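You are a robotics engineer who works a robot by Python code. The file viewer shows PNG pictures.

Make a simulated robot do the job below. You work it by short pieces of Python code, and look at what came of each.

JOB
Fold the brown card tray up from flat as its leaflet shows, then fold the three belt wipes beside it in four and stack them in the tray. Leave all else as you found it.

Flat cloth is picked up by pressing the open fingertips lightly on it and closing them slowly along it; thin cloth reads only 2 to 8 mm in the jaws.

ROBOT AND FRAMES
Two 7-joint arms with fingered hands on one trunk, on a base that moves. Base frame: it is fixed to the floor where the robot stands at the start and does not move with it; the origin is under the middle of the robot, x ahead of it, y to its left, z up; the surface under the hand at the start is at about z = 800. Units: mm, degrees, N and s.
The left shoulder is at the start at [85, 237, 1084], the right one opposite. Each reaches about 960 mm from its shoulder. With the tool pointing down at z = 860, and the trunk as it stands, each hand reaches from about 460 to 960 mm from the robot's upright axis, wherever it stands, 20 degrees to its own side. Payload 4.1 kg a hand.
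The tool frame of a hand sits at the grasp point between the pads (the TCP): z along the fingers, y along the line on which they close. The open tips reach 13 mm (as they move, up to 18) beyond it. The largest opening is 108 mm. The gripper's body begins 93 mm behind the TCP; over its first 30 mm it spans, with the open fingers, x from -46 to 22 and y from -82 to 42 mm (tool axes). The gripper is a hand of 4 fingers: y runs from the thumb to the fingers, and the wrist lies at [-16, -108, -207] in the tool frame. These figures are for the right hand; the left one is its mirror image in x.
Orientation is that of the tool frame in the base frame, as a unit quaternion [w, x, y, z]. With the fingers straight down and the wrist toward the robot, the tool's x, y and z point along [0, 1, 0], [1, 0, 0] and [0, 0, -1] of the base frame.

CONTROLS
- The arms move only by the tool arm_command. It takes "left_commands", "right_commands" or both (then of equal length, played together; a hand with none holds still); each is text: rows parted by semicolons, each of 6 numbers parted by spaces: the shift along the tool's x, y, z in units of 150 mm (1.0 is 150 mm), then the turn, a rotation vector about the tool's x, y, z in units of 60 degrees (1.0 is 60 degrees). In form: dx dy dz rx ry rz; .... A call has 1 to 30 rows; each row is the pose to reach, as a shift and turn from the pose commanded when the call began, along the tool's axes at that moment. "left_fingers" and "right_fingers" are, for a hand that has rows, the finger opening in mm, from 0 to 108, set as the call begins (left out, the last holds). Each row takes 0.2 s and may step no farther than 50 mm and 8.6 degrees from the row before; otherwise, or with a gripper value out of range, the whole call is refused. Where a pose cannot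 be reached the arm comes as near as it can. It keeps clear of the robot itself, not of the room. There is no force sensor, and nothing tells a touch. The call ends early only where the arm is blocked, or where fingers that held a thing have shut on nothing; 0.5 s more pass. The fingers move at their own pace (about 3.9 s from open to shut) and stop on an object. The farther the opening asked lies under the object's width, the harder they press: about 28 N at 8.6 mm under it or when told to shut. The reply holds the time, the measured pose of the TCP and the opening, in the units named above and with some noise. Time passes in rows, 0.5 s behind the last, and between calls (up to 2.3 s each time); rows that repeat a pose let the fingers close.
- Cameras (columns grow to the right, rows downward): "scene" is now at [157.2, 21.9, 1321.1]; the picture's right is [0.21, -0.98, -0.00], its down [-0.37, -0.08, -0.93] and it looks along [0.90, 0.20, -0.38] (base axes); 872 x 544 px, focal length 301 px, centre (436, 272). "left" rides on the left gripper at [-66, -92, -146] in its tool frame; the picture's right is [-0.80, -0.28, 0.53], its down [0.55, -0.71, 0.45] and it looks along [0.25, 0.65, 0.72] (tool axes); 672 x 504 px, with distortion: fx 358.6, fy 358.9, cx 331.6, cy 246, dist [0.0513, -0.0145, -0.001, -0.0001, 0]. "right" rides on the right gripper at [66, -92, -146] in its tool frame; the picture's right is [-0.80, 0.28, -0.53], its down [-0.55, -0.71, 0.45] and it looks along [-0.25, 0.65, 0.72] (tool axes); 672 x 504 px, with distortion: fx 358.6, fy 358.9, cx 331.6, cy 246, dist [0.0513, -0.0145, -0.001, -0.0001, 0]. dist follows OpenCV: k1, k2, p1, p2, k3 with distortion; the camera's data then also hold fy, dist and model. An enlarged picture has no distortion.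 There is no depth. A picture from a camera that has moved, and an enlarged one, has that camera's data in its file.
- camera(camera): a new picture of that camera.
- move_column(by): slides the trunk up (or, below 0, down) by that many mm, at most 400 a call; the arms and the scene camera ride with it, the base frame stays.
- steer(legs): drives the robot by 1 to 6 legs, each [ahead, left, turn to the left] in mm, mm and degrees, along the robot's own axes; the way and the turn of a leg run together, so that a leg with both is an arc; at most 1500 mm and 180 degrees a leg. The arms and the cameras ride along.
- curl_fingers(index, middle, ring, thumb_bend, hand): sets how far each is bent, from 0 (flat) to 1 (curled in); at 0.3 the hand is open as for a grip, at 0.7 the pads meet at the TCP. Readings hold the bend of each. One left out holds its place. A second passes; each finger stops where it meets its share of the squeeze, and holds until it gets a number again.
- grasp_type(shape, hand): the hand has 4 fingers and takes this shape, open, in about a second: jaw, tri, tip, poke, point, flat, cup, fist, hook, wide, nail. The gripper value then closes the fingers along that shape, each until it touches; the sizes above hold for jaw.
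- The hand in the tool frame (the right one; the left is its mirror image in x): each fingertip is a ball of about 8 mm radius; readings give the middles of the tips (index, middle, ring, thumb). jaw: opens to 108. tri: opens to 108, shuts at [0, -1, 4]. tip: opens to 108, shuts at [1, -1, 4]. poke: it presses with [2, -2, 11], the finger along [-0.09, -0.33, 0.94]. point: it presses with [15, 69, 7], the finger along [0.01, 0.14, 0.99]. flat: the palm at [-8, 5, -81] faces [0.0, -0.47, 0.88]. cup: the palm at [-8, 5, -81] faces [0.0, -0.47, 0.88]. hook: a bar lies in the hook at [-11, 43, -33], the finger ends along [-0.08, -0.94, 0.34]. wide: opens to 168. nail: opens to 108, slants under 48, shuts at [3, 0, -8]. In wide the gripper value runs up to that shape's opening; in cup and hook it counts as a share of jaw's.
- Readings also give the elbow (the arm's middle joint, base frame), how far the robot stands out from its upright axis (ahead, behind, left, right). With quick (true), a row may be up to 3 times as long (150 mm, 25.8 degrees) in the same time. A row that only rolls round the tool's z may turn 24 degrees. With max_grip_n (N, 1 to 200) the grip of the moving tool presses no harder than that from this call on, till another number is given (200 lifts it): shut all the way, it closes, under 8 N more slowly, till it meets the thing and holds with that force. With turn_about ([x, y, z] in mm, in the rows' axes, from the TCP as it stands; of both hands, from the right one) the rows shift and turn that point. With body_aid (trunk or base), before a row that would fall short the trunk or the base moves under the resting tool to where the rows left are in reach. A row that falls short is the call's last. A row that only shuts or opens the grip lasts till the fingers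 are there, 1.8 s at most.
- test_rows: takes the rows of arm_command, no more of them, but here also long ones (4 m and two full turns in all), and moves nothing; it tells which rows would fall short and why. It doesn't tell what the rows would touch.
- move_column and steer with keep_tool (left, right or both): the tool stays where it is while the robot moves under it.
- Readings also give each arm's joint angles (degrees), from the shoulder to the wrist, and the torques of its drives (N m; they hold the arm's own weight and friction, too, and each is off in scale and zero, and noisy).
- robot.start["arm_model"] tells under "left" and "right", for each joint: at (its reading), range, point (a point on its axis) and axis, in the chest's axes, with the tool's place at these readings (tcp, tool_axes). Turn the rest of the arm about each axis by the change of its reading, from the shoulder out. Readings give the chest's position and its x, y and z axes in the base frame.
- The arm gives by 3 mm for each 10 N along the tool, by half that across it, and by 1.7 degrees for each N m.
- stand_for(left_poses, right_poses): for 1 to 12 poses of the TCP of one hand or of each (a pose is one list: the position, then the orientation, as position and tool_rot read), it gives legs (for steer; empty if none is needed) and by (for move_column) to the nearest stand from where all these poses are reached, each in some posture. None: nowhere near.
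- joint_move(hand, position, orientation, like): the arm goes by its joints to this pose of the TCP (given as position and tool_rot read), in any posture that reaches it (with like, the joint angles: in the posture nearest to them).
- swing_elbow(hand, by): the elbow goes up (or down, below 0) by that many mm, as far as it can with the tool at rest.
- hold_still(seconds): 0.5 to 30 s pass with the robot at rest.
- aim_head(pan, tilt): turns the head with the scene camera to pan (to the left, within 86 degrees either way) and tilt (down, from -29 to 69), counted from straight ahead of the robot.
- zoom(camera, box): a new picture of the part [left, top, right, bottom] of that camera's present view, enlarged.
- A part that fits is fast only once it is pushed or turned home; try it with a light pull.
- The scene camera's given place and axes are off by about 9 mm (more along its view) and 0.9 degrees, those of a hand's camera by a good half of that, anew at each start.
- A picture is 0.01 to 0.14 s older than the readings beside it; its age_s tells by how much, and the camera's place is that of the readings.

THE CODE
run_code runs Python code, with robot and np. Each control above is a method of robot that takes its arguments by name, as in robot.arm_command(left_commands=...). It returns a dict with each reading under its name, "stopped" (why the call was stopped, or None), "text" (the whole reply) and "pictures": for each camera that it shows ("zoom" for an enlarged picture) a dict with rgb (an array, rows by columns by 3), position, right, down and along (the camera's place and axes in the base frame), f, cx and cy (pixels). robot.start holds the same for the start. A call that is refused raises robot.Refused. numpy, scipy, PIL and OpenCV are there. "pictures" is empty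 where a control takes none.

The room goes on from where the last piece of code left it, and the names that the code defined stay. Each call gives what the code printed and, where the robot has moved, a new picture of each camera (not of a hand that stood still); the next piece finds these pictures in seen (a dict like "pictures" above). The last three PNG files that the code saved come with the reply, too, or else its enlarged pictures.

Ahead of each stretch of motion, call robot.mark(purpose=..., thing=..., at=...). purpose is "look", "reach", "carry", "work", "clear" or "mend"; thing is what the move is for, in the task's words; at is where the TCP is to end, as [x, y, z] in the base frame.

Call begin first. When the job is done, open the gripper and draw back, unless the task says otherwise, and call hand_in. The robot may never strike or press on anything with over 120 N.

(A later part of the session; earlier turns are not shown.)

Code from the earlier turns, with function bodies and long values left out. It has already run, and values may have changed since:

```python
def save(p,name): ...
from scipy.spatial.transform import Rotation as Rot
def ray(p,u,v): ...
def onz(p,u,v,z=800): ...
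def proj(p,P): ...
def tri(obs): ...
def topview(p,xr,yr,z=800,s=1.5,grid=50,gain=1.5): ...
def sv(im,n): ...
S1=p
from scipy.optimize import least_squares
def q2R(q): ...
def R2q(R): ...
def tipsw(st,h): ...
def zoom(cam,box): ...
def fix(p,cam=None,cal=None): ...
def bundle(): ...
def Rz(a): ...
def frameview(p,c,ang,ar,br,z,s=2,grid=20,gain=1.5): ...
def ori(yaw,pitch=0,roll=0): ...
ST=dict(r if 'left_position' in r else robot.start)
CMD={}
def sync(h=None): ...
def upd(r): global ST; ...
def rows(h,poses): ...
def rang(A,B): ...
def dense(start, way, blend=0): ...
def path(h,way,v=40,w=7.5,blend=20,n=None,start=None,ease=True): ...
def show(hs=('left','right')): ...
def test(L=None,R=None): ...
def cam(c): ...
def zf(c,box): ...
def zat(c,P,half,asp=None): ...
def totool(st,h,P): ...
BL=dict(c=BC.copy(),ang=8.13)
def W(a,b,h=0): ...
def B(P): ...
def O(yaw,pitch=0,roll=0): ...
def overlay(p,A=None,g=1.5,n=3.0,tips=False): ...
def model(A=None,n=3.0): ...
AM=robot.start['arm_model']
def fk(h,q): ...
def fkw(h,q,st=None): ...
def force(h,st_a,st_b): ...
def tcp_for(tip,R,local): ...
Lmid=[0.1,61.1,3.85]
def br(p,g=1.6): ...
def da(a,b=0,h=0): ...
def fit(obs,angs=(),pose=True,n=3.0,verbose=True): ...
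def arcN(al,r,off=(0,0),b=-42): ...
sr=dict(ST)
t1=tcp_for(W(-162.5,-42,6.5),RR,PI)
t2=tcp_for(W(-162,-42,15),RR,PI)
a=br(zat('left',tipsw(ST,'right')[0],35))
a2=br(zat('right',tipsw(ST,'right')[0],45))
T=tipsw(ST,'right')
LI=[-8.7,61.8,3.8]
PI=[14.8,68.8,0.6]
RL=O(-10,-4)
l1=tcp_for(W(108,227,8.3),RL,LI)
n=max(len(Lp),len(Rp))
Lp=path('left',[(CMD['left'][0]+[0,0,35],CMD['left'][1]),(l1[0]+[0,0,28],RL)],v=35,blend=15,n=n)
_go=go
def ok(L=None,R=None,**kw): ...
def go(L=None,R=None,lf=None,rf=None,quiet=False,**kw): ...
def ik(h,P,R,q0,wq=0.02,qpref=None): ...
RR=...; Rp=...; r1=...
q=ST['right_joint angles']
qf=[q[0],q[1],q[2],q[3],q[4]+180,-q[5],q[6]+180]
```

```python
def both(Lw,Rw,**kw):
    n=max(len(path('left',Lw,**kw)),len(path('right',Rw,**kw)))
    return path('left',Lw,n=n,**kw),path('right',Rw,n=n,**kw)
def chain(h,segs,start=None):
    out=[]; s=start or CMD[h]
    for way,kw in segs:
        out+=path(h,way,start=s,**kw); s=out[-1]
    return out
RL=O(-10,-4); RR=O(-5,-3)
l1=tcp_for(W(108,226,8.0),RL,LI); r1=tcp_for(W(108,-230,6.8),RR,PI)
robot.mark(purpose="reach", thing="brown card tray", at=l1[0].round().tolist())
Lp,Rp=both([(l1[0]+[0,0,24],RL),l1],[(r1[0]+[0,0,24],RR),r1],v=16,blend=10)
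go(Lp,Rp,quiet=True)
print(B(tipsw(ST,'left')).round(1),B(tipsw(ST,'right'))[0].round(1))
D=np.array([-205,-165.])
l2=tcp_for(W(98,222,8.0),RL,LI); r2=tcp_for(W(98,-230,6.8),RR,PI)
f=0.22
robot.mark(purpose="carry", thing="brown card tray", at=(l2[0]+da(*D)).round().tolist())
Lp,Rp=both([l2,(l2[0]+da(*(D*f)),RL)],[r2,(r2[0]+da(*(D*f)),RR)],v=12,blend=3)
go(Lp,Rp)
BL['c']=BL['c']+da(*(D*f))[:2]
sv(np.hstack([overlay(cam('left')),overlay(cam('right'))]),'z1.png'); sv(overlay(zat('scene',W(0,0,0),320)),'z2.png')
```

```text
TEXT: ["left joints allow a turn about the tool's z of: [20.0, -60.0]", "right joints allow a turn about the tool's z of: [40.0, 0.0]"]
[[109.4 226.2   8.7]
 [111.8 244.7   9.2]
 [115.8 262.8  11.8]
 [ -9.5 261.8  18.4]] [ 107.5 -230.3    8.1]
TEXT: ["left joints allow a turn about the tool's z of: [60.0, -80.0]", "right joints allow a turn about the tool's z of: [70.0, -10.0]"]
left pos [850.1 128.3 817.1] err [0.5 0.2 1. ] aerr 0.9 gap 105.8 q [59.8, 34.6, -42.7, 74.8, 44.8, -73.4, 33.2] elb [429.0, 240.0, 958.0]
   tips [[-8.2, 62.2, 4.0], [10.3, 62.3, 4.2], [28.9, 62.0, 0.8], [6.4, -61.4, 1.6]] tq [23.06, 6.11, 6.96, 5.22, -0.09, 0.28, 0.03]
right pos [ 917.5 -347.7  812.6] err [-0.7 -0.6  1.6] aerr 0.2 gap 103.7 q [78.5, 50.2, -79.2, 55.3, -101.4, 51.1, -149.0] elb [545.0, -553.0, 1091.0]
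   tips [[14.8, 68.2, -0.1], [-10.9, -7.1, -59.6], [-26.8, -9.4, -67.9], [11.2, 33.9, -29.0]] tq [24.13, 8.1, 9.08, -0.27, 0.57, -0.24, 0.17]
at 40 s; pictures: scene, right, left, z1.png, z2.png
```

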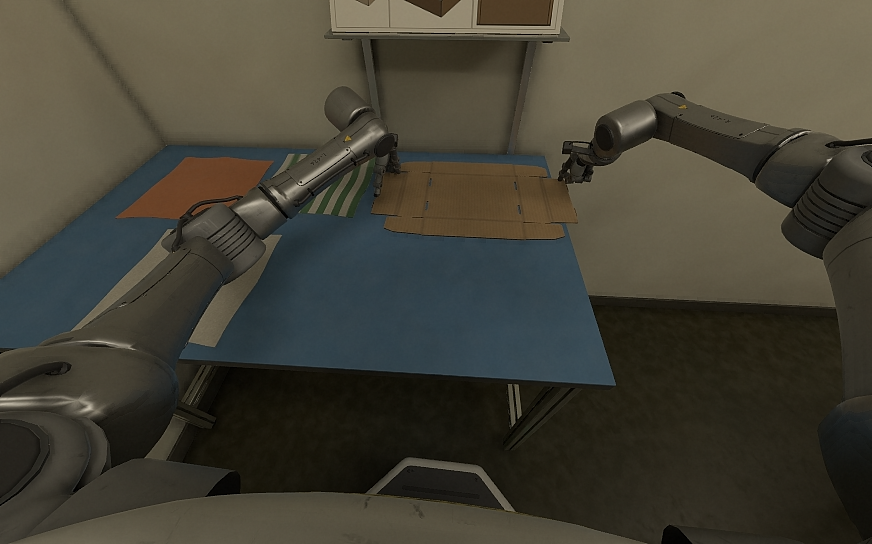

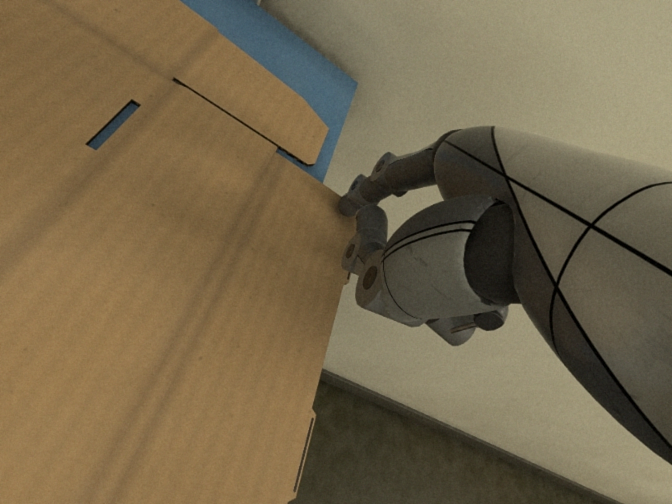

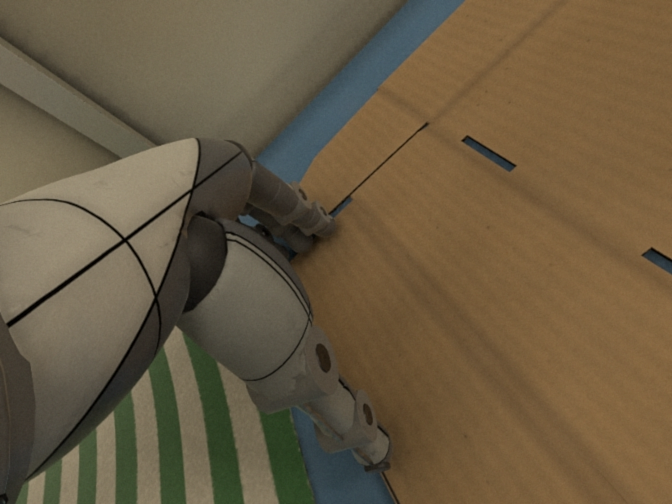

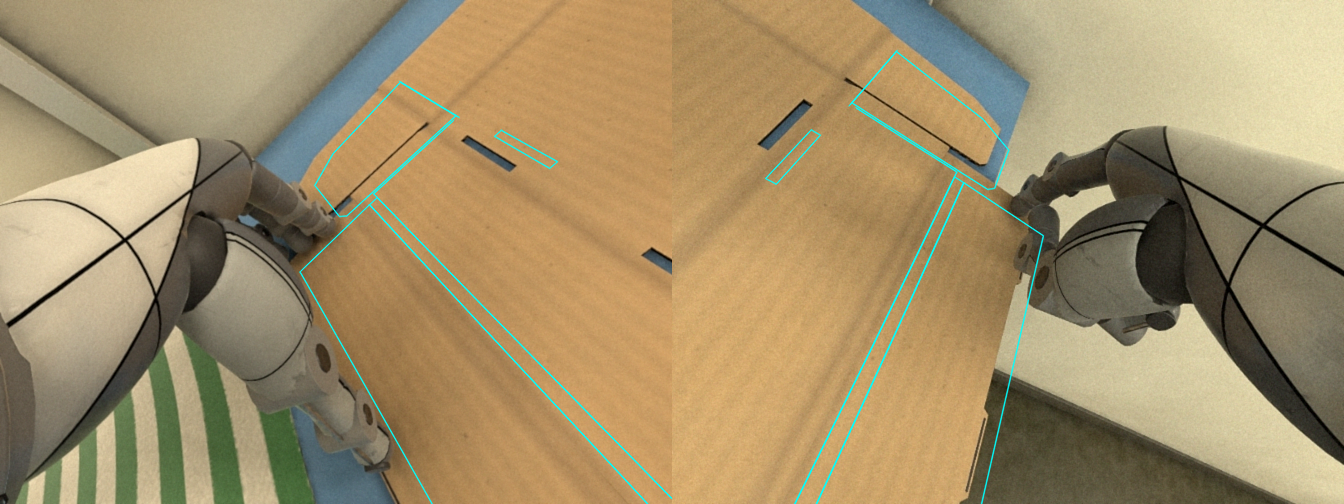

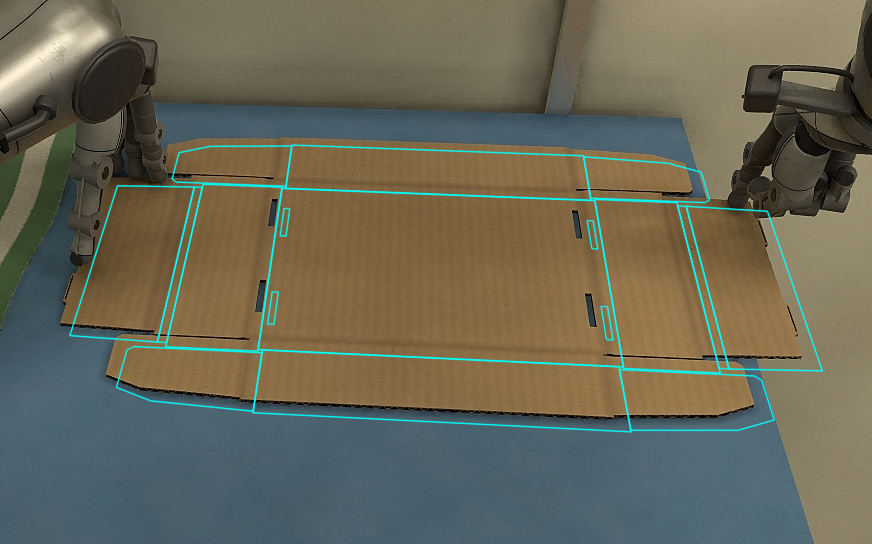

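```python
pl=cam('left'); pr=cam('right'); ps=zat('scene',W(0,0,0),320)
fit([(pl,'slotL1','c',489,153),(pr,'slotR1','c',113,124),(ps,'slotL1','c',273,212),(ps,'slotL-1','c',261,296),(ps,'slotR1','c',577,224),(ps,'slotR-1','c',590.5,310),(ps,'L2',2,61,323),(ps,'R2',2,801,356)])
print(B(tipsw(ST,'left')).round(1),B(tipsw(ST,'right'))[0].round(1))
sv(np.hstack([br(zat('left',tipsw(ST,'left')[0],45)),br(zat('right',tipsw(ST,'right')[0],45))]),'z1.png')
sv(np.vstack([br(zat('scene',tipsw(ST,'left')[0],50)),br(zat('scene',tipsw(ST,'right')[0],50))]),'z2.png')
```

```text
BL [ 861.9 -103.8] 9.71 {} res mm [-0.  -0.5  1.4  0.4 -0.3  0.  -0.5  0.  -0.3 -0.3 -0.3 -0.1 -1.3  0.5
  0.8  0.2]
[[ 87.2 212.2   9.5]
 [ 90.4 230.5   9.3]
 [ 93.4 248.8  12.8]
 [-31.9 247.4  19.1]] [  82.9 -241.3    9.3]
at 40 s; pictures: z1.png, z2.png
```

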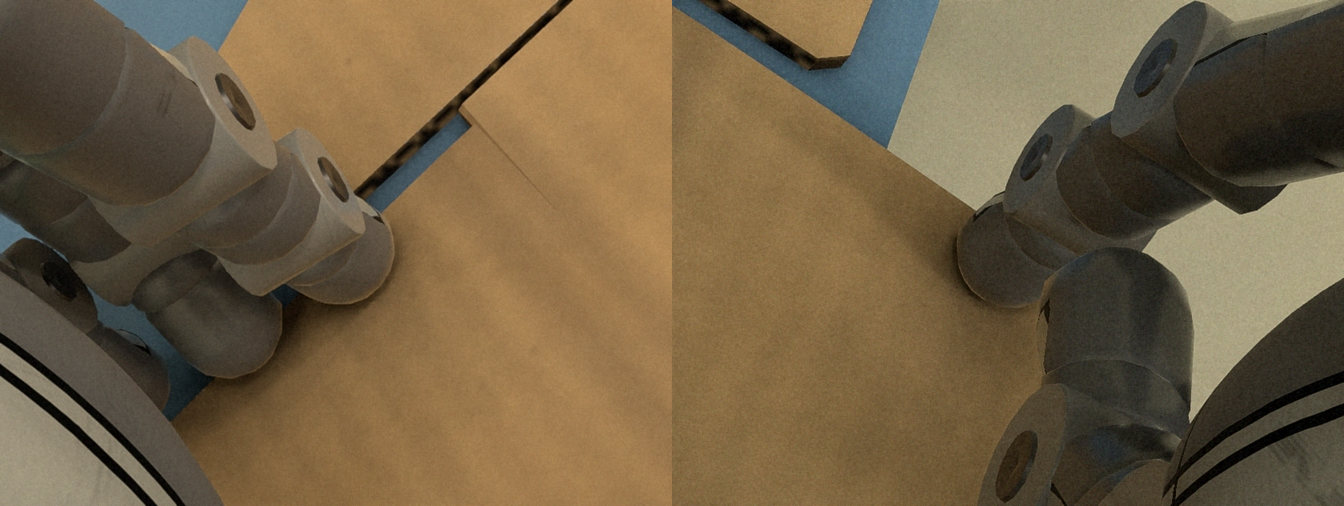

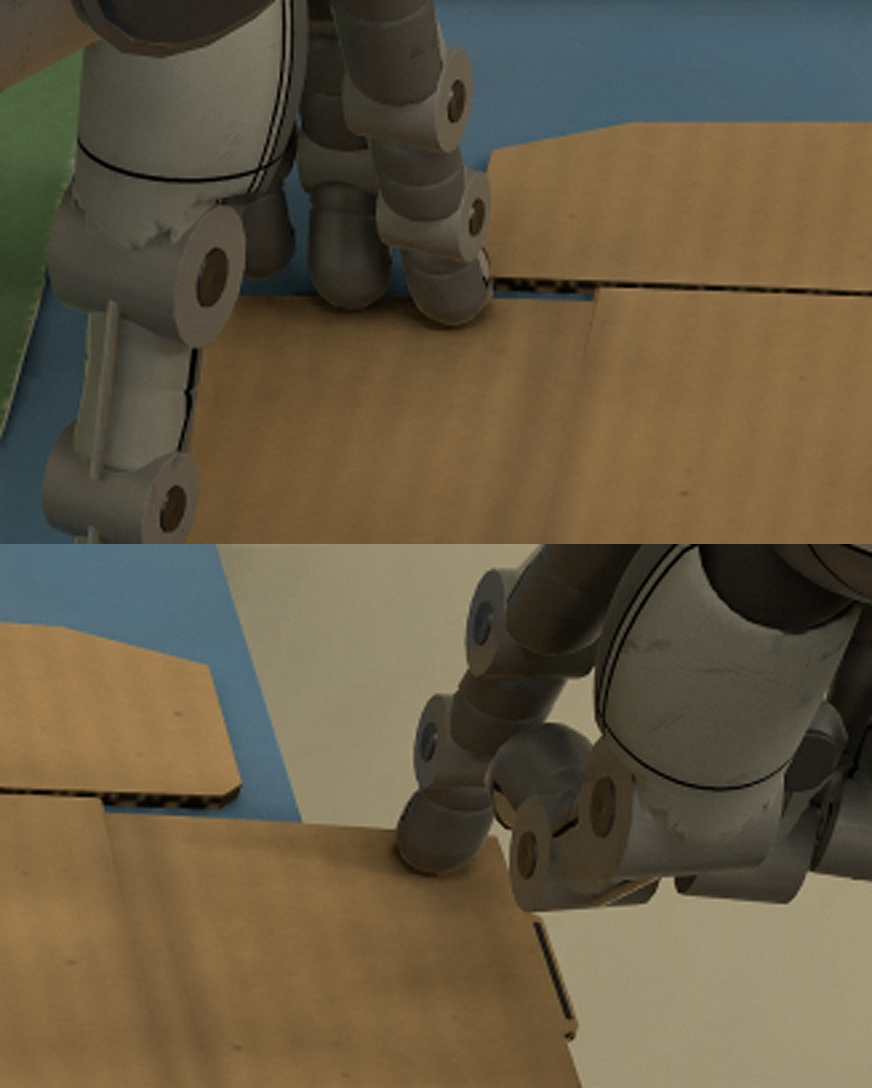

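```python
d=da(-20,-15,-0.8)
Lp,Rp=both([(CMD['left'][0]+d,RL)],[(CMD['right'][0]+d,RR)],v=10)
go(Lp,Rp,quiet=True)
BL['c']=BL['c']+d[:2]
print(B(tipsw(ST,'left')).round(1),B(tipsw(ST,'right'))[0].round(1))
sv(overlay(zat('scene',W(0,0,0),320)),'z2.png')
```

```text
TEXT: ["left joints allow a turn about the tool's z of: [70.0, -90.0]", "right joints allow a turn about the tool's z of: [80.0, -10.0]"]
[[ 87.  212.3   9.4]
 [ 90.1 231.3   9.8]
 [ 93.2 248.9  12.7]
 [-32.1 247.3  18.8]] [  82.1 -241.9    7.6]
at 41 s; pictures: scene, right, left, z2.png
```

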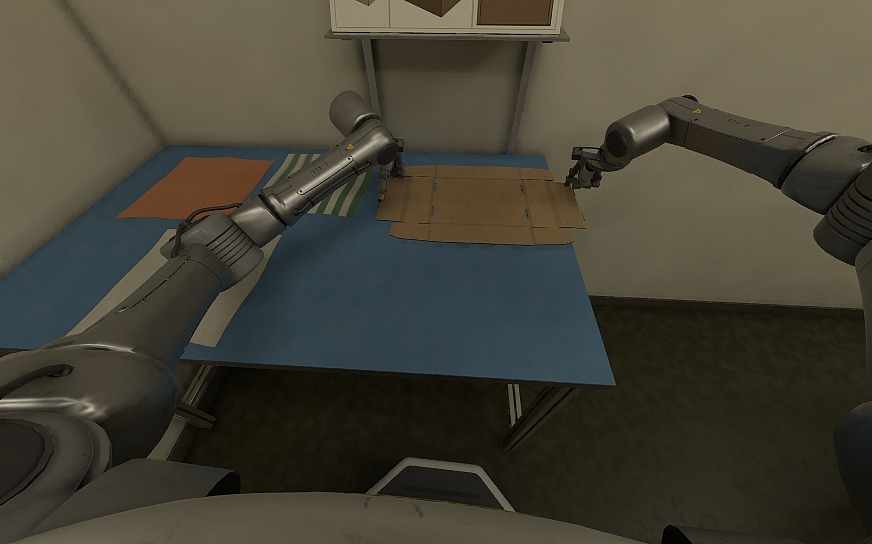

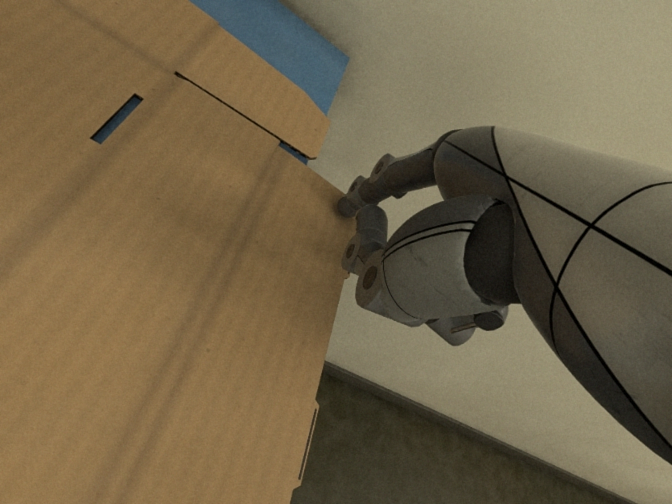

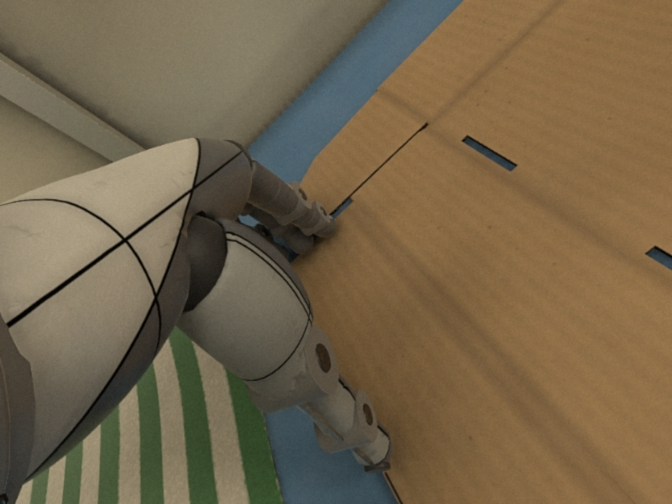

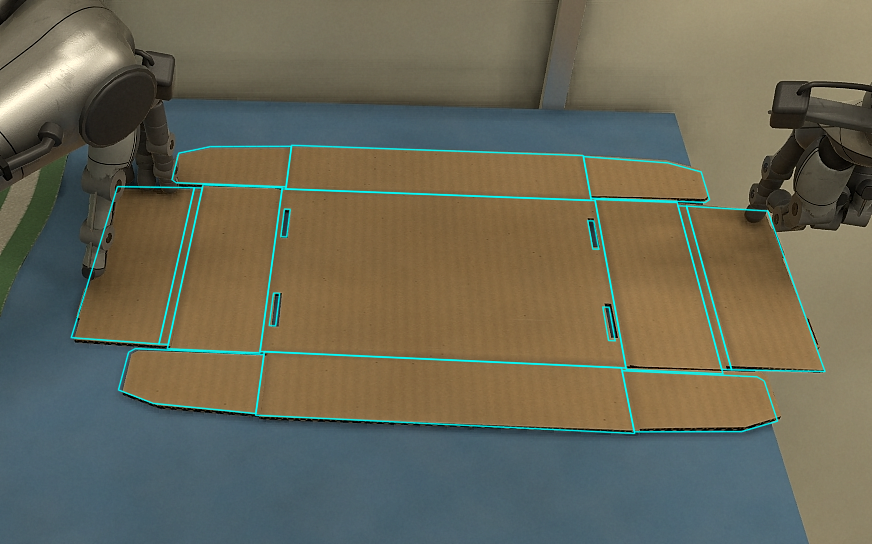

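```python
d=da(-158,-128,0)
PI=[14.8,68.2,-0.1]
Rp=path('right',[tcp_for(W(95,-238,12),RR,PI),tcp_for(W(107,-235,8),RR,PI),tcp_for(W(107,-233,-2),RR,PI),tcp_for(W(101,-233,-2),RR,PI)],v=10,blend=3)
Lp=[CMD['left']]*len(Rp)
n=10
Lp+=path('left',[(CMD['left'][0]+d,RL)],n=n); Rp+=path('right',[(Rp[-1][0]+d,RR)],n=n,start=Rp[-1])
robot.mark(purpose="carry", thing="brown card tray", at=Lp[-1][0].round().tolist())
go(Lp,Rp)
BL['c']=BL['c']+d[:2]
print(B(tipsw(ST,'left')).round(1),B(tipsw(ST,'right'))[0].round(1))
ps=zat('scene',W(0,0,0),320); sv(overlay(ps),'z2.png')
```

```text
TEXT: ["left joints allow a turn about the tool's z of: [220.0, -110.0]", "right joints allow a turn about the tool's z of: [160.0, -10.0]"]
left pos [699.6 -43.4 816.6] err [ 1.4 -0.5  1.3] aerr 1.2 gap 105.8 q [51.1, 29.1, -47.9, 111.1, 31.4, -96.2, 59.8] elb [406.0, 217.0, 891.0]
   tips [[-8.2, 62.2, 4.0], [11.0, 62.1, 3.6], [28.9, 62.0, 0.8], [6.4, -61.4, 1.6]] tq [17.29, 1.96, 5.27, 5.14, 0.74, 0.34, 0.0]
right pos [ 781.6 -507.5  802.6] err [-1.  -0.   1.1] aerr 0.1 gap 0.0 q [69.0, 79.9, -79.6, 87.8, -103.0, 44.6, -144.3] elb [424.0, -712.0, 1124.0]
   tips [[14.1, 67.5, 0.4], [-10.9, -7.1, -59.6], [-26.8, -9.4, -67.9], [11.2, 33.9, -29.0]] tq [17.34, 10.17, 11.18, 0.18, 0.66, -0.49, 0.23]
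[[ 87.9 211.5   9.4]
 [ 91.1 230.4   9.9]
 [ 94.1 248.   12.7]
 [-31.2 246.5  18.1]] [  99.2 -233.5   -1.3]
at 44 s; pictures: scene, right, left, z2.png
```

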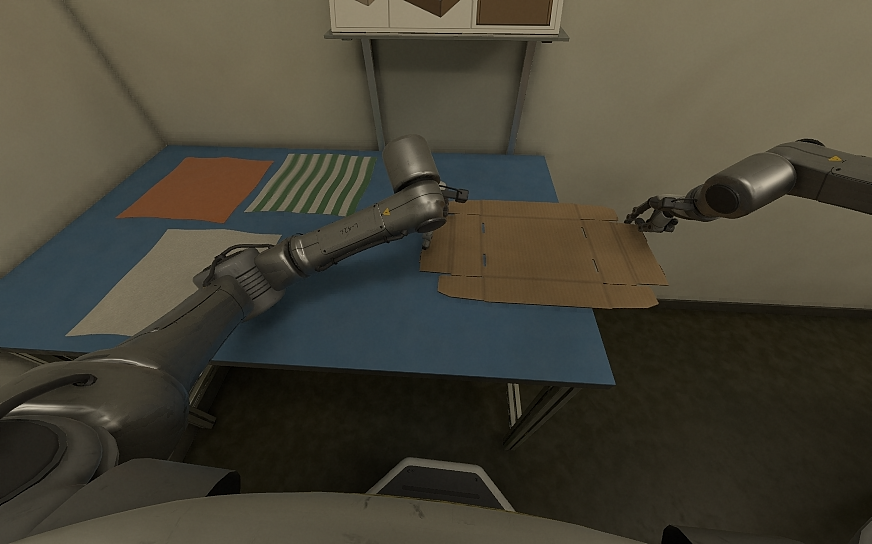

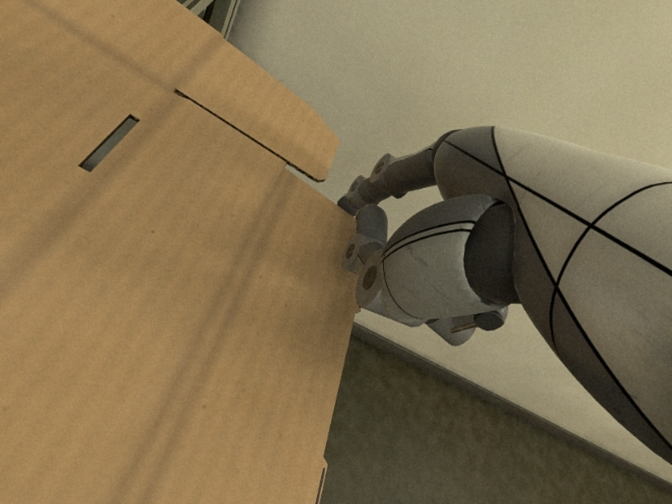

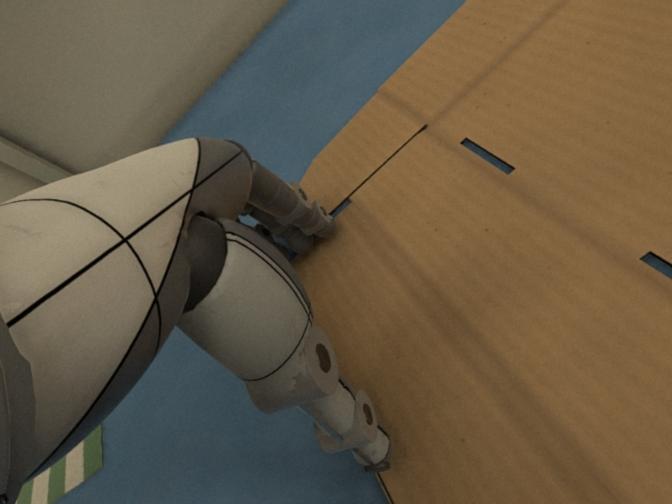

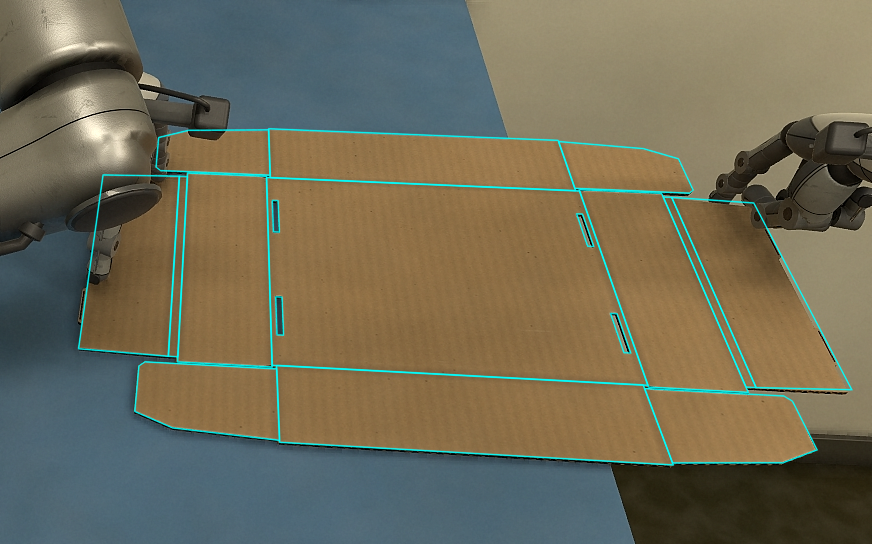

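```python
pl=cam('left'); pr=cam('right')
fit([(pl,'slotL1','c',488,156),(pr,'slotR1','c',110,143),(ps,'slotL1','c',276,216),(ps,'slotL-1','c',280,315),(ps,'slotR1','c',584,230),(ps,'slotR-1','c',620,334),(ps,'L2',2,79,349)])
print('edge',B(onz(ps,611,465,800)).round(1),B(onz(ps,508,137,800)).round(1))
TH=[0.0,-30,-9]
Ra=O(-5,-3); Pa=CMD['right'][0]+da(0,0,120)
Rb=O(20,25); Pb=tcp_for(W(-185,-115,100),Rb,TH)[0]
qa,e=ik('right',Pa,Ra,ST['right_joint angles']); print(qa,e)
qb,e=ik('right',Pb,Rb,[44,52,-27,125,46,-80,30]); print(qb,e)
for t in np.linspace(0,1,9):
    P,R,pts,_=fkw('right',qa+(qb-qa)*t); print(B(P).round(),B(pts[5]).round(),B(pts[3]).round())
for name,(tip,R) in dict(n0=(W(-170,-106,-11),O(20,25)),n1=(W(-70,-106,45),O(20,0)),f0=(W(110,-126,10),O(20,-22)),e0=(W(0,-270,-10),O(90,25)),e1=(W(0,-100,70),O(90,0))).items():
    q,e=ik('right',*tcp_for(tip,R,TH),qb); print(name,q,e,fkw('right',q)[2][3].round())
```

```text
BL [ 710.1 -274.3] 9.72 {} res mm [ 0.3 -0.9  1.3  0.1 -0.7  0.2 -0.8  0.7  0.3  0.1 -0.1 -0.5 -0.9  0.1]
edge [-158.9  -85.4    0. ] [166.5 -81.5   0. ]
[  77.   84.  -76.   87.  -95.   56. -151.] 0.0
[ 23. 106. -55. 144. -20. -28. 109.] 6.2
[  30. -252.  115.] [ -67. -256.  328.] [-370. -385.  363.]
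[  16. -177.  112.] [ -98. -250.  303.] [-392. -398.  350.]
[   4. -128.  132.] [-131. -244.  283.] [-414. -407.  342.]
[  -6. -108.  155.] [-165. -238.  268.] [-437. -415.  337.]
[ -19. -111.  165.] [-198. -231.  258.] [-460. -421.  337.]
[ -42. -122.  157.] [-231. -223.  251.] [-481. -424.  340.]
[ -75. -125.  137.] [-263. -213.  246.] [-500. -426.  347.]
[-115. -118.  119.] [-293. -203.  244.] [-517. -425.  357.]
[-152. -106.  108.] [-322. -191.  244.] [-530. -423.  370.]
n0 [ 21.  88. -64. 136. -26. -36. 100.] 0.0 [ 296. -781. 1052.]
n1 [ 59.  80. -71. 129.  51. -51.  56.] 0.0 [ 411. -725. 1094.]
f0 [ 65.  43. -52.  68.  70. -80.  12.] 0.1 [ 539. -541. 1006.]
e0 [ 56.  62. -78.  39. -19.  92.  62.] 0.1 [ 470. -659. 1009.]
e1 [ 75.  66. -84.  77. -45.  64. 100.] 0.0 [ 492. -646. 1107.]
at 44 s; pictures: none, as the robot has not moved
```

```python
qp=[50,50,-35,110,55,-75,30]
for yaw,pit in ((20,25),(35,25),(45,22),(55,22),(45,10)):
    for h in (100,-10):
        q,e=ik('right',*tcp_for(W(-175,-112,h),O(yaw,pit),TH),qp,wq=0.01); print(yaw,pit,h,q,e,fkw('right',q)[2][3].round(),B(fkw('right',q)[2][5]).round())
Rb=O(40,15); Pb=tcp_for(W(-180,-115,100),Rb,TH)[0]
qb,e=ik('right',Pb,Rb,qp,wq=0.01); print(qb,e)
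for t in np.linspace(0,1,9):
    P,R,pts,_=fkw('right',qa+(qb-qa)*t); print(B(P).round(),B(pts[5]).round(),B(pts[3]).round())
```

```text
20 25 100 [  90.  104. -126.  144.  -24.  -32.  113.] 0.1 [ 288. -768. 1194.] [-313. -178.  247.]
20 25 -10 [-10.  49. -14. 144.  20. -52.  29.] 0.0 [ 178. -704.  821.] [-316. -178.  133.]
35 25 100 [ -4.  95. -18. 144.  22. -20.  60.] 0.0 [ 245. -794. 1100.] [-293. -214.  247.]
35 25 -10 [-10.  54.  -8. 142.  46. -45.   9.] 0.0 [ 185. -726.  849.] [-294. -213.  133.]
45 22 100 [  4.  99. -21. 144.  55. -15.  30.] 0.0 [ 257. -789. 1129.] [-267. -227.  254.]
45 22 -10 [ -6.  62.  -8. 140.  62. -43.  -2.] 0.0 [ 216. -752.  893.] [-269. -227.  148.]
55 22 100 [  6.  52.  13. 141.  87. -72.  -9.] 0.0 [ 276. -711.  853.] [-246. -243.  252.]
55 22 -10 [ -3.  54.  -0. 136.  80. -56. -20.] 0.0 [ 226. -723.  852.] [-244. -242.  146.]
45 10 100 [ 11.  69.  -2. 144.  76. -66.  12.] 0.8 [ 298. -757.  950.] [-242. -204.  279.]
45 10 -10 [  4.  69. -18. 140.  59. -51.   9.] 0.0 [ 266. -761.  934.] [-244. -204.  172.]
[  6.  88. -10. 144.  71. -38.  21.] 10.1
[  30. -252.  115.] [ -67. -256.  328.] [-370. -385.  363.]
[  16. -119.  152.] [ -90. -234.  327.] [-381. -394.  341.]
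[  5. -47. 233.] [-114. -224.  329.] [-395. -403.  320.]
[  8. -40. 308.] [-136. -223.  331.] [-412. -410.  302.]
[ 22. -76. 340.] [-156. -227.  329.] [-432. -417.  288.]
[  28. -117.  315.] [-176. -232.  322.] [-453. -423.  276.]
[   7. -138.  247.] [-198. -234.  309.] [-475. -427.  268.]
[ -52. -128.  167.] [-223. -230.  291.] [-499. -431.  264.]
[-149.  -96.  101.] [-253. -219.  271.] [-522. -433.  263.]
at 44 s; pictures: none, as the robot has not moved
```

```python
_ST=ST
IX=[0.9,30,-8]
for dz,dx in ((0,0),(150,0),(150,-50)):
    ST=dict(_ST); ST['chest position']=list(np.array(_ST['chest position'])+[dx*.99,dx*.14,dz]); print('---',dz,dx)
    for name,(h,tip,R,loc) in dict(hov=('right',W(-180,-115,110),O(25,15),TH),n0=('right',W(-170,-106,-11),O(25,25),TH),n1=('right',W(-70,-106,45),O(25,0),TH),f0=('right',W(172,-106,-11),O(10,-25),IX),e0=('right',W(-20,-265,-10),O(50,25),TH),e1=('right',W(0,-100,70),O(80,0),IX),
        hold=('left',W(-5,-25,8),O(-75,-3),Lmid),le=('left',W(0,265,10),O(-70,20),TH)).items():
        q,e=ik(h,*tcp_for(tip,R,loc),qp,wq=0.01); print(name,q,e,fkw(h,q)[2][3].round())
ST=_ST
```

```text
--- 0 0
hov [ 116.  104. -147.  144.    2.  -24.   91.] 5.2 [ 284. -763. 1214.]
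n0 [ -9.  47. -11. 143.  29. -53.  19.] 0.0 [ 182. -695.  812.]
n1 [ 32.  62. -30. 128.  55. -74.  32.] 0.0 [ 395. -702.  942.]
f0 [ 65.  37. -45.  61.  62. -87.  17.] 0.0 [ 547. -506.  993.]
e0 [ 17.  47.   9.  96.  92. -72. -45.] 0.0 [ 339. -673.  844.]
e1 [ 43.  54. -17.  98.  95. -92. -41.] 0.0 [ 454. -652.  951.]
hold [ 64.  17. -54.  95.  62. -74.   6.] 0.0 [466. 123. 938.]
le [ 40.  41. -36. 111.  73. -55. -13.] 0.0 [332. 297. 878.]
--- 150 0
hov [ -6.  53. -16. 141.  31. -57.  24.] 0.0 [ 206. -717.  989.]
n0 [-14.  40. -21. 125.  21. -32.  10.] 0.0 [ 139. -661.  932.]
n1 [ 22.  54. -38. 117.  39. -61.  27.] 0.0 [ 358. -682. 1020.]
f0 [ 60.  28. -50.  44.  60. -70.  10.] 0.0 [ 537. -460. 1088.]
e0 [ 15.  40.   4.  80.  92. -67. -64.] 0.0 [ 328. -640.  956.]
e1 [ 34.  49. -25.  92.  88. -80. -52.] 0.0 [ 424. -642. 1040.]
hold [ 54.  13. -61.  84.  54. -61.  -2.] 0.0 [ 430.  109. 1019.]
le [ 32.  36. -42.  99.  72. -44. -29.] 0.0 [299. 272. 975.]
--- 150 -50
hov [  3.  54. -20. 134.  33. -56.  25.] 0.0 [ 208. -719.  996.]
n0 [ -6.  40. -22. 119.  23. -32.  12.] 0.0 [ 142. -662.  926.]
n1 [ 28.  51. -40. 108.  43. -59.  24.] 0.0 [ 341. -666. 1021.]
f0 [ 71.  22. -79.  21.  90. -55.   2.] 18.3 [ 505. -403. 1129.]
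e0 [ 24.  39.   2.  68.  92. -67. -68.] 0.0 [ 331. -626.  975.]
e1 [ 42.  44. -26.  79.  87. -82. -58.] 0.0 [ 416. -608. 1052.]
hold [ 58.   9. -58.  71.  60. -59. -11.] 0.0 [ 397.   72. 1038.]
le [ 36.  30. -37.  87.  77. -49. -38.] 0.0 [282. 231. 975.]
at 44 s; pictures: none, as the robot has not moved
```

```python
Rb=O(25,15); Pb=tcp_for(W(-190,-115,95),Rb,TH)[0]
robot.mark(purpose="reach", thing="near side wall of the card tray", at=Pb.round().tolist())
upd(robot.move_column(by=130)); sync()
qb,e=ik('right',Pb,Rb,[15,52,-25,125,45,-70,25],wq=0.01); print(qb,e)
r=upd(robot.joint_move(hand='right',position=Pb.tolist(),orientation=R2q(Rb),like=qb.tolist()))
print(r['text']); sync()
```

```text
[ -8.  51. -13. 144.  31. -60.  22.] 0.0
time: 50.4
left_position: [698.7, -45.1, 944.4]
left_tool_rot: [-0.023, 0.709, 0.705, -0.023]
left_finger_gap: 105.6
left_shape: jaw
left_bend: [0.3, 0.3, 0.3, 0.31]
left_fingertips: [[-8.2, 62.2, 4.0], [11.0, 62.1, 3.6], [28.9, 62.0, 0.8], [6.4, -61.4, 1.6]]
left_joint angles: [51.5, 29.1, -48.0, 110.6, 32.6, -96.0, 59.6]
left_joint torques: [20.86, 4.64, 8.34, 5.01, -1.38, 0.54, 0.02]
left_elbow: [408.0, 217.0, 1022.0]
right_position: [567.9, -402.1, 893.8]
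right_tool_rot: [0.061, 0.46, 0.878, 0.116]
right_finger_gap: 0.0
right_shape: point
right_bend: [0.28, 0.99, 1.0, 0.99]
right_fingertips: [[14.1, 67.5, 0.4], [-10.9, -7.1, -59.6], [-26.8, -9.4, -67.9], [11.2, 33.9, -29.0]]
right_joint angles: [-7.8, 51.7, -13.7, 143.9, 31.1, -59.2, 22.8]
right_joint torques: [5.77, 10.4, 7.07, 4.3, -1.85, 0.59, 0.3]
right_elbow: [194.0, -713.0, 964.0]
trunk travel left (down, up): [-715.0, 225.0]
robot x, y, heading: [64.6, -191.1, 8.4]
stands out: [740.0, 290.0, 430.0, 620.0]
chest position: [68.8, -191.7, 1207.4]
chest axes: [[0.9899, 0.1416, -0.0031], [-0.1416, 0.9899, 0.001], [0.0032, -0.0006, 1.0]]
head pan, tilt: [4.9, 49.9]
at 50 s; pictures: scene, right, left
```

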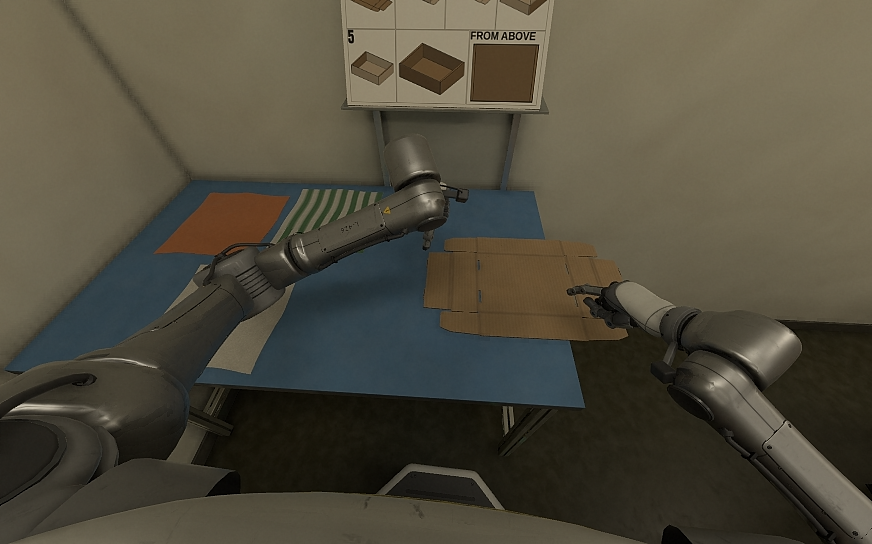

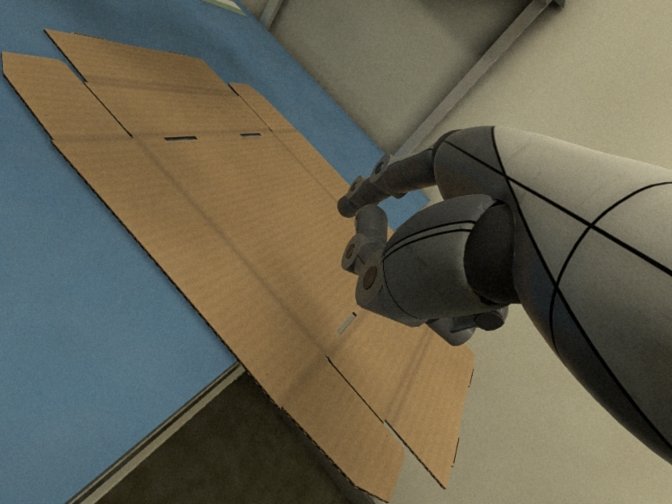

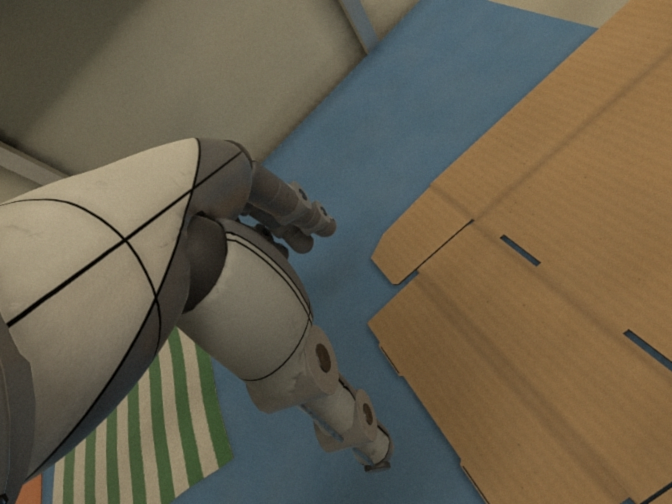

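```python
upd(robot.grasp_type(shape="nail",hand="right"))
Lmid=[0.5,62.0,4.0]
RL=O(-75,-4); hold=tcp_for(W(-2,-22,11-7),RL,Lmid)
RR=O(25,27); t0=tcp_for(W(-176,-110,-11),RR,TH)
robot.mark(purpose="reach", thing="near side wall of the card tray", at=t0[0].round().tolist())
Lp=chain('left',[([(hold[0]+[0,0,30],RL)],dict(v=35)),([hold],dict(v=9))])
Rp=path('right',[tcp_for(W(-186,-114,40),RR,TH),t0],n=len(Lp))
go(Lp,Rp,rf=44); sr=dict(ST)
print(B(tipsw(ST,'left')).round(1),B(tipsw(ST,'right')).round(1))
sv(np.hstack([overlay(cam('left'),tips=True),overlay(cam('right'),tips=True)]),'z1.png')
```

```text
TEXT: ["left joints allow a turn about the tool's z of: [70.0, -110.0]", "right joints allow a turn about the tool's z of: [50.0, -40.0]"]
left pos [ 686.1 -241.3  817.2] err [ 0.5 -0.7  4.9] aerr 1.1 gap 104.0 q [56.4, 14.8, -62.1, 86.8, 56.0, -61.6, 0.6] elb [439.0, 118.0, 1014.0]
   tips [[-8.2, 62.2, 4.0], [9.9, 60.3, 2.7], [28.9, 62.0, 0.8], [6.4, -61.4, 1.6]] tq [15.93, 2.39, 4.56, 3.21, -0.34, -0.33, 0.04]
right pos [ 579.8 -394.2  795.4] err [-0.7  0.7  0.8] aerr 0.3 gap 44.4 q [-16.3, 40.0, -17.9, 128.6, 23.3, -32.2, 8.5] elb [125.0, -663.0, 915.0]
   tips [[0.0, 29.6, -8.2], [-10.3, -3.5, -51.1], [-27.3, -8.1, -59.5], [-0.8, -30.2, -8.6]] tq [3.35, 8.49, 6.68, 5.75, -1.61, 0.61, 0.34]
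[[ -9.8 -25.3  10. ]
 [  7.2 -18.8  11.4]
 [ 26.  -15.6  13.3]
 [-27.9  97.5  18.7]] [[-128.2  -86.5   16.2]
 [-168.2 -116.6   39.3]
 [-168.1 -135.4   44.8]
 [-176.2 -110.   -10.7]]
at 55 s; pictures: scene, right, left, z1.png
```

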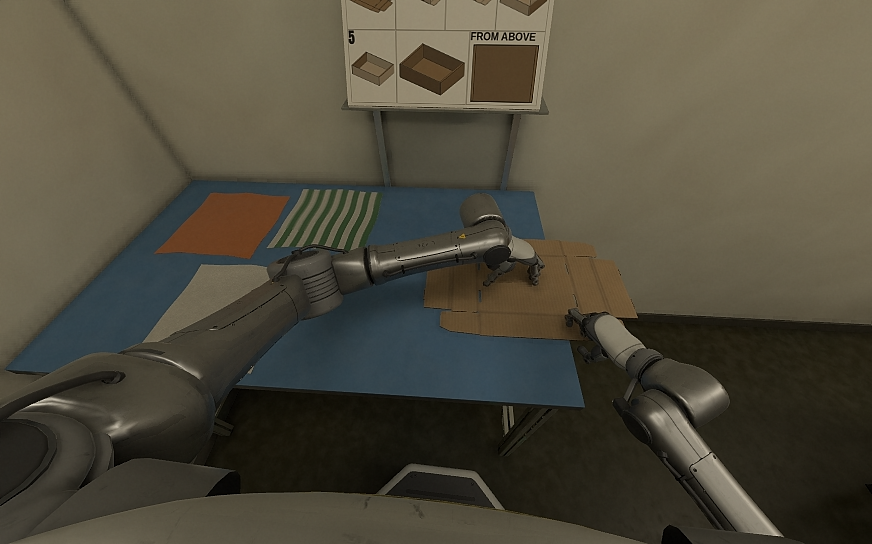

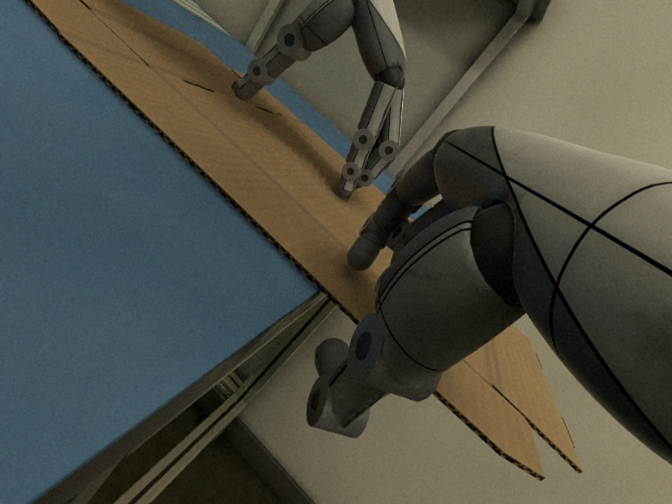

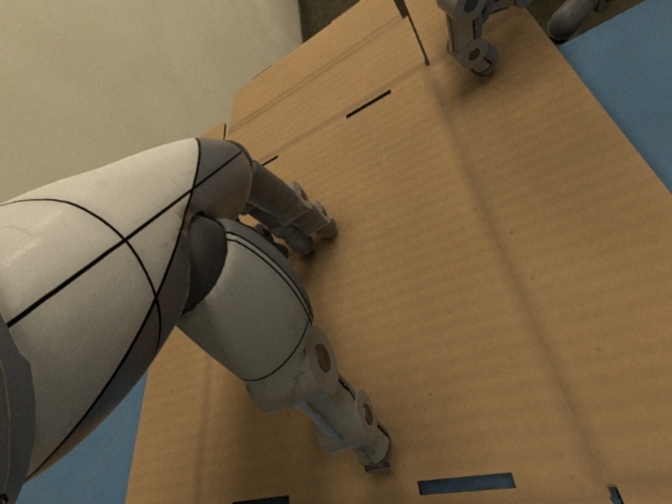

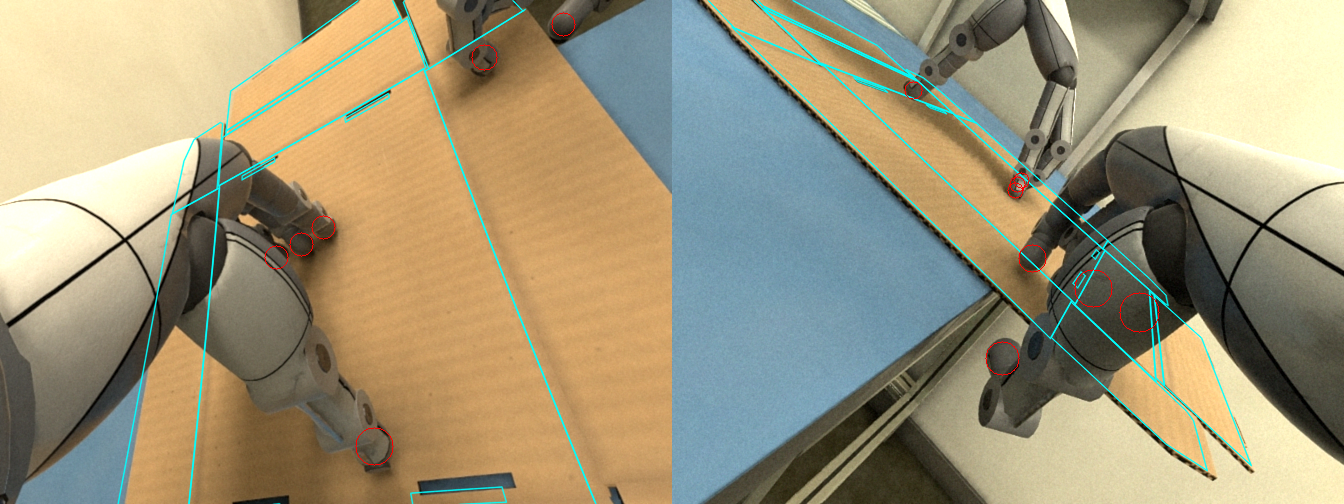

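```python
TH=[-0.8,-30.2,-8.6]; IX=[0,29.6,-8.2]
def side(s,al,r,b,off=9.5):
    t=np.radians(al); return W(s*(96.8+r*np.cos(t)+off*np.sin(t)),b,1.5+r*np.sin(t)-off*np.cos(t))
way=[tcp_for(W(-156,-108,-11),O(25,27),TH)]
for al in range(10,116,15):
    way.append(tcp_for(side(-1,al,np.interp(al,[0,30],[57,52]),-106),O(25,np.interp(al,[0,115],[27,8])),TH))
robot.mark(purpose="work", thing="near side wall of the card tray", at=way[-1][0].round().tolist())
go(R=path('right',way,v=11,blend=4),quiet=True)
print(force('right',sr,ST),B(tipsw(ST,'right'))[[0,3]].round(1))
a=overlay(zat('scene',W(-60,0,0),300),{'N':115}); b=overlay(cam('left'),{'N':115})
go(R=path('right',[tcp_for(side(-1,al,52,-106),O(25,8),TH) for al in (100,85,70)],v=12,blend=4),quiet=True)
ps=zat('scene',W(-60,0,0),300); pl=cam('left')
sv(a,'z1.png'); sv(overlay(ps,{'N':90}),'z2.png'); sv(np.hstack([b,overlay(pl,{'N':90})]),'z3.png')
```

```text
TEXT: ["right joints allow a turn about the tool's z of: [100.0, -220.0]"]
[-5.1  2.3 -2.3] [[ -31.6  -79.6   61.2]
 [ -81.8 -103.3   55.8]]
TEXT: ["right joints allow a turn about the tool's z of: [110.0, -230.0]"]
at 60 s; pictures: scene, right, z1.png, z2.png, z3.png
```

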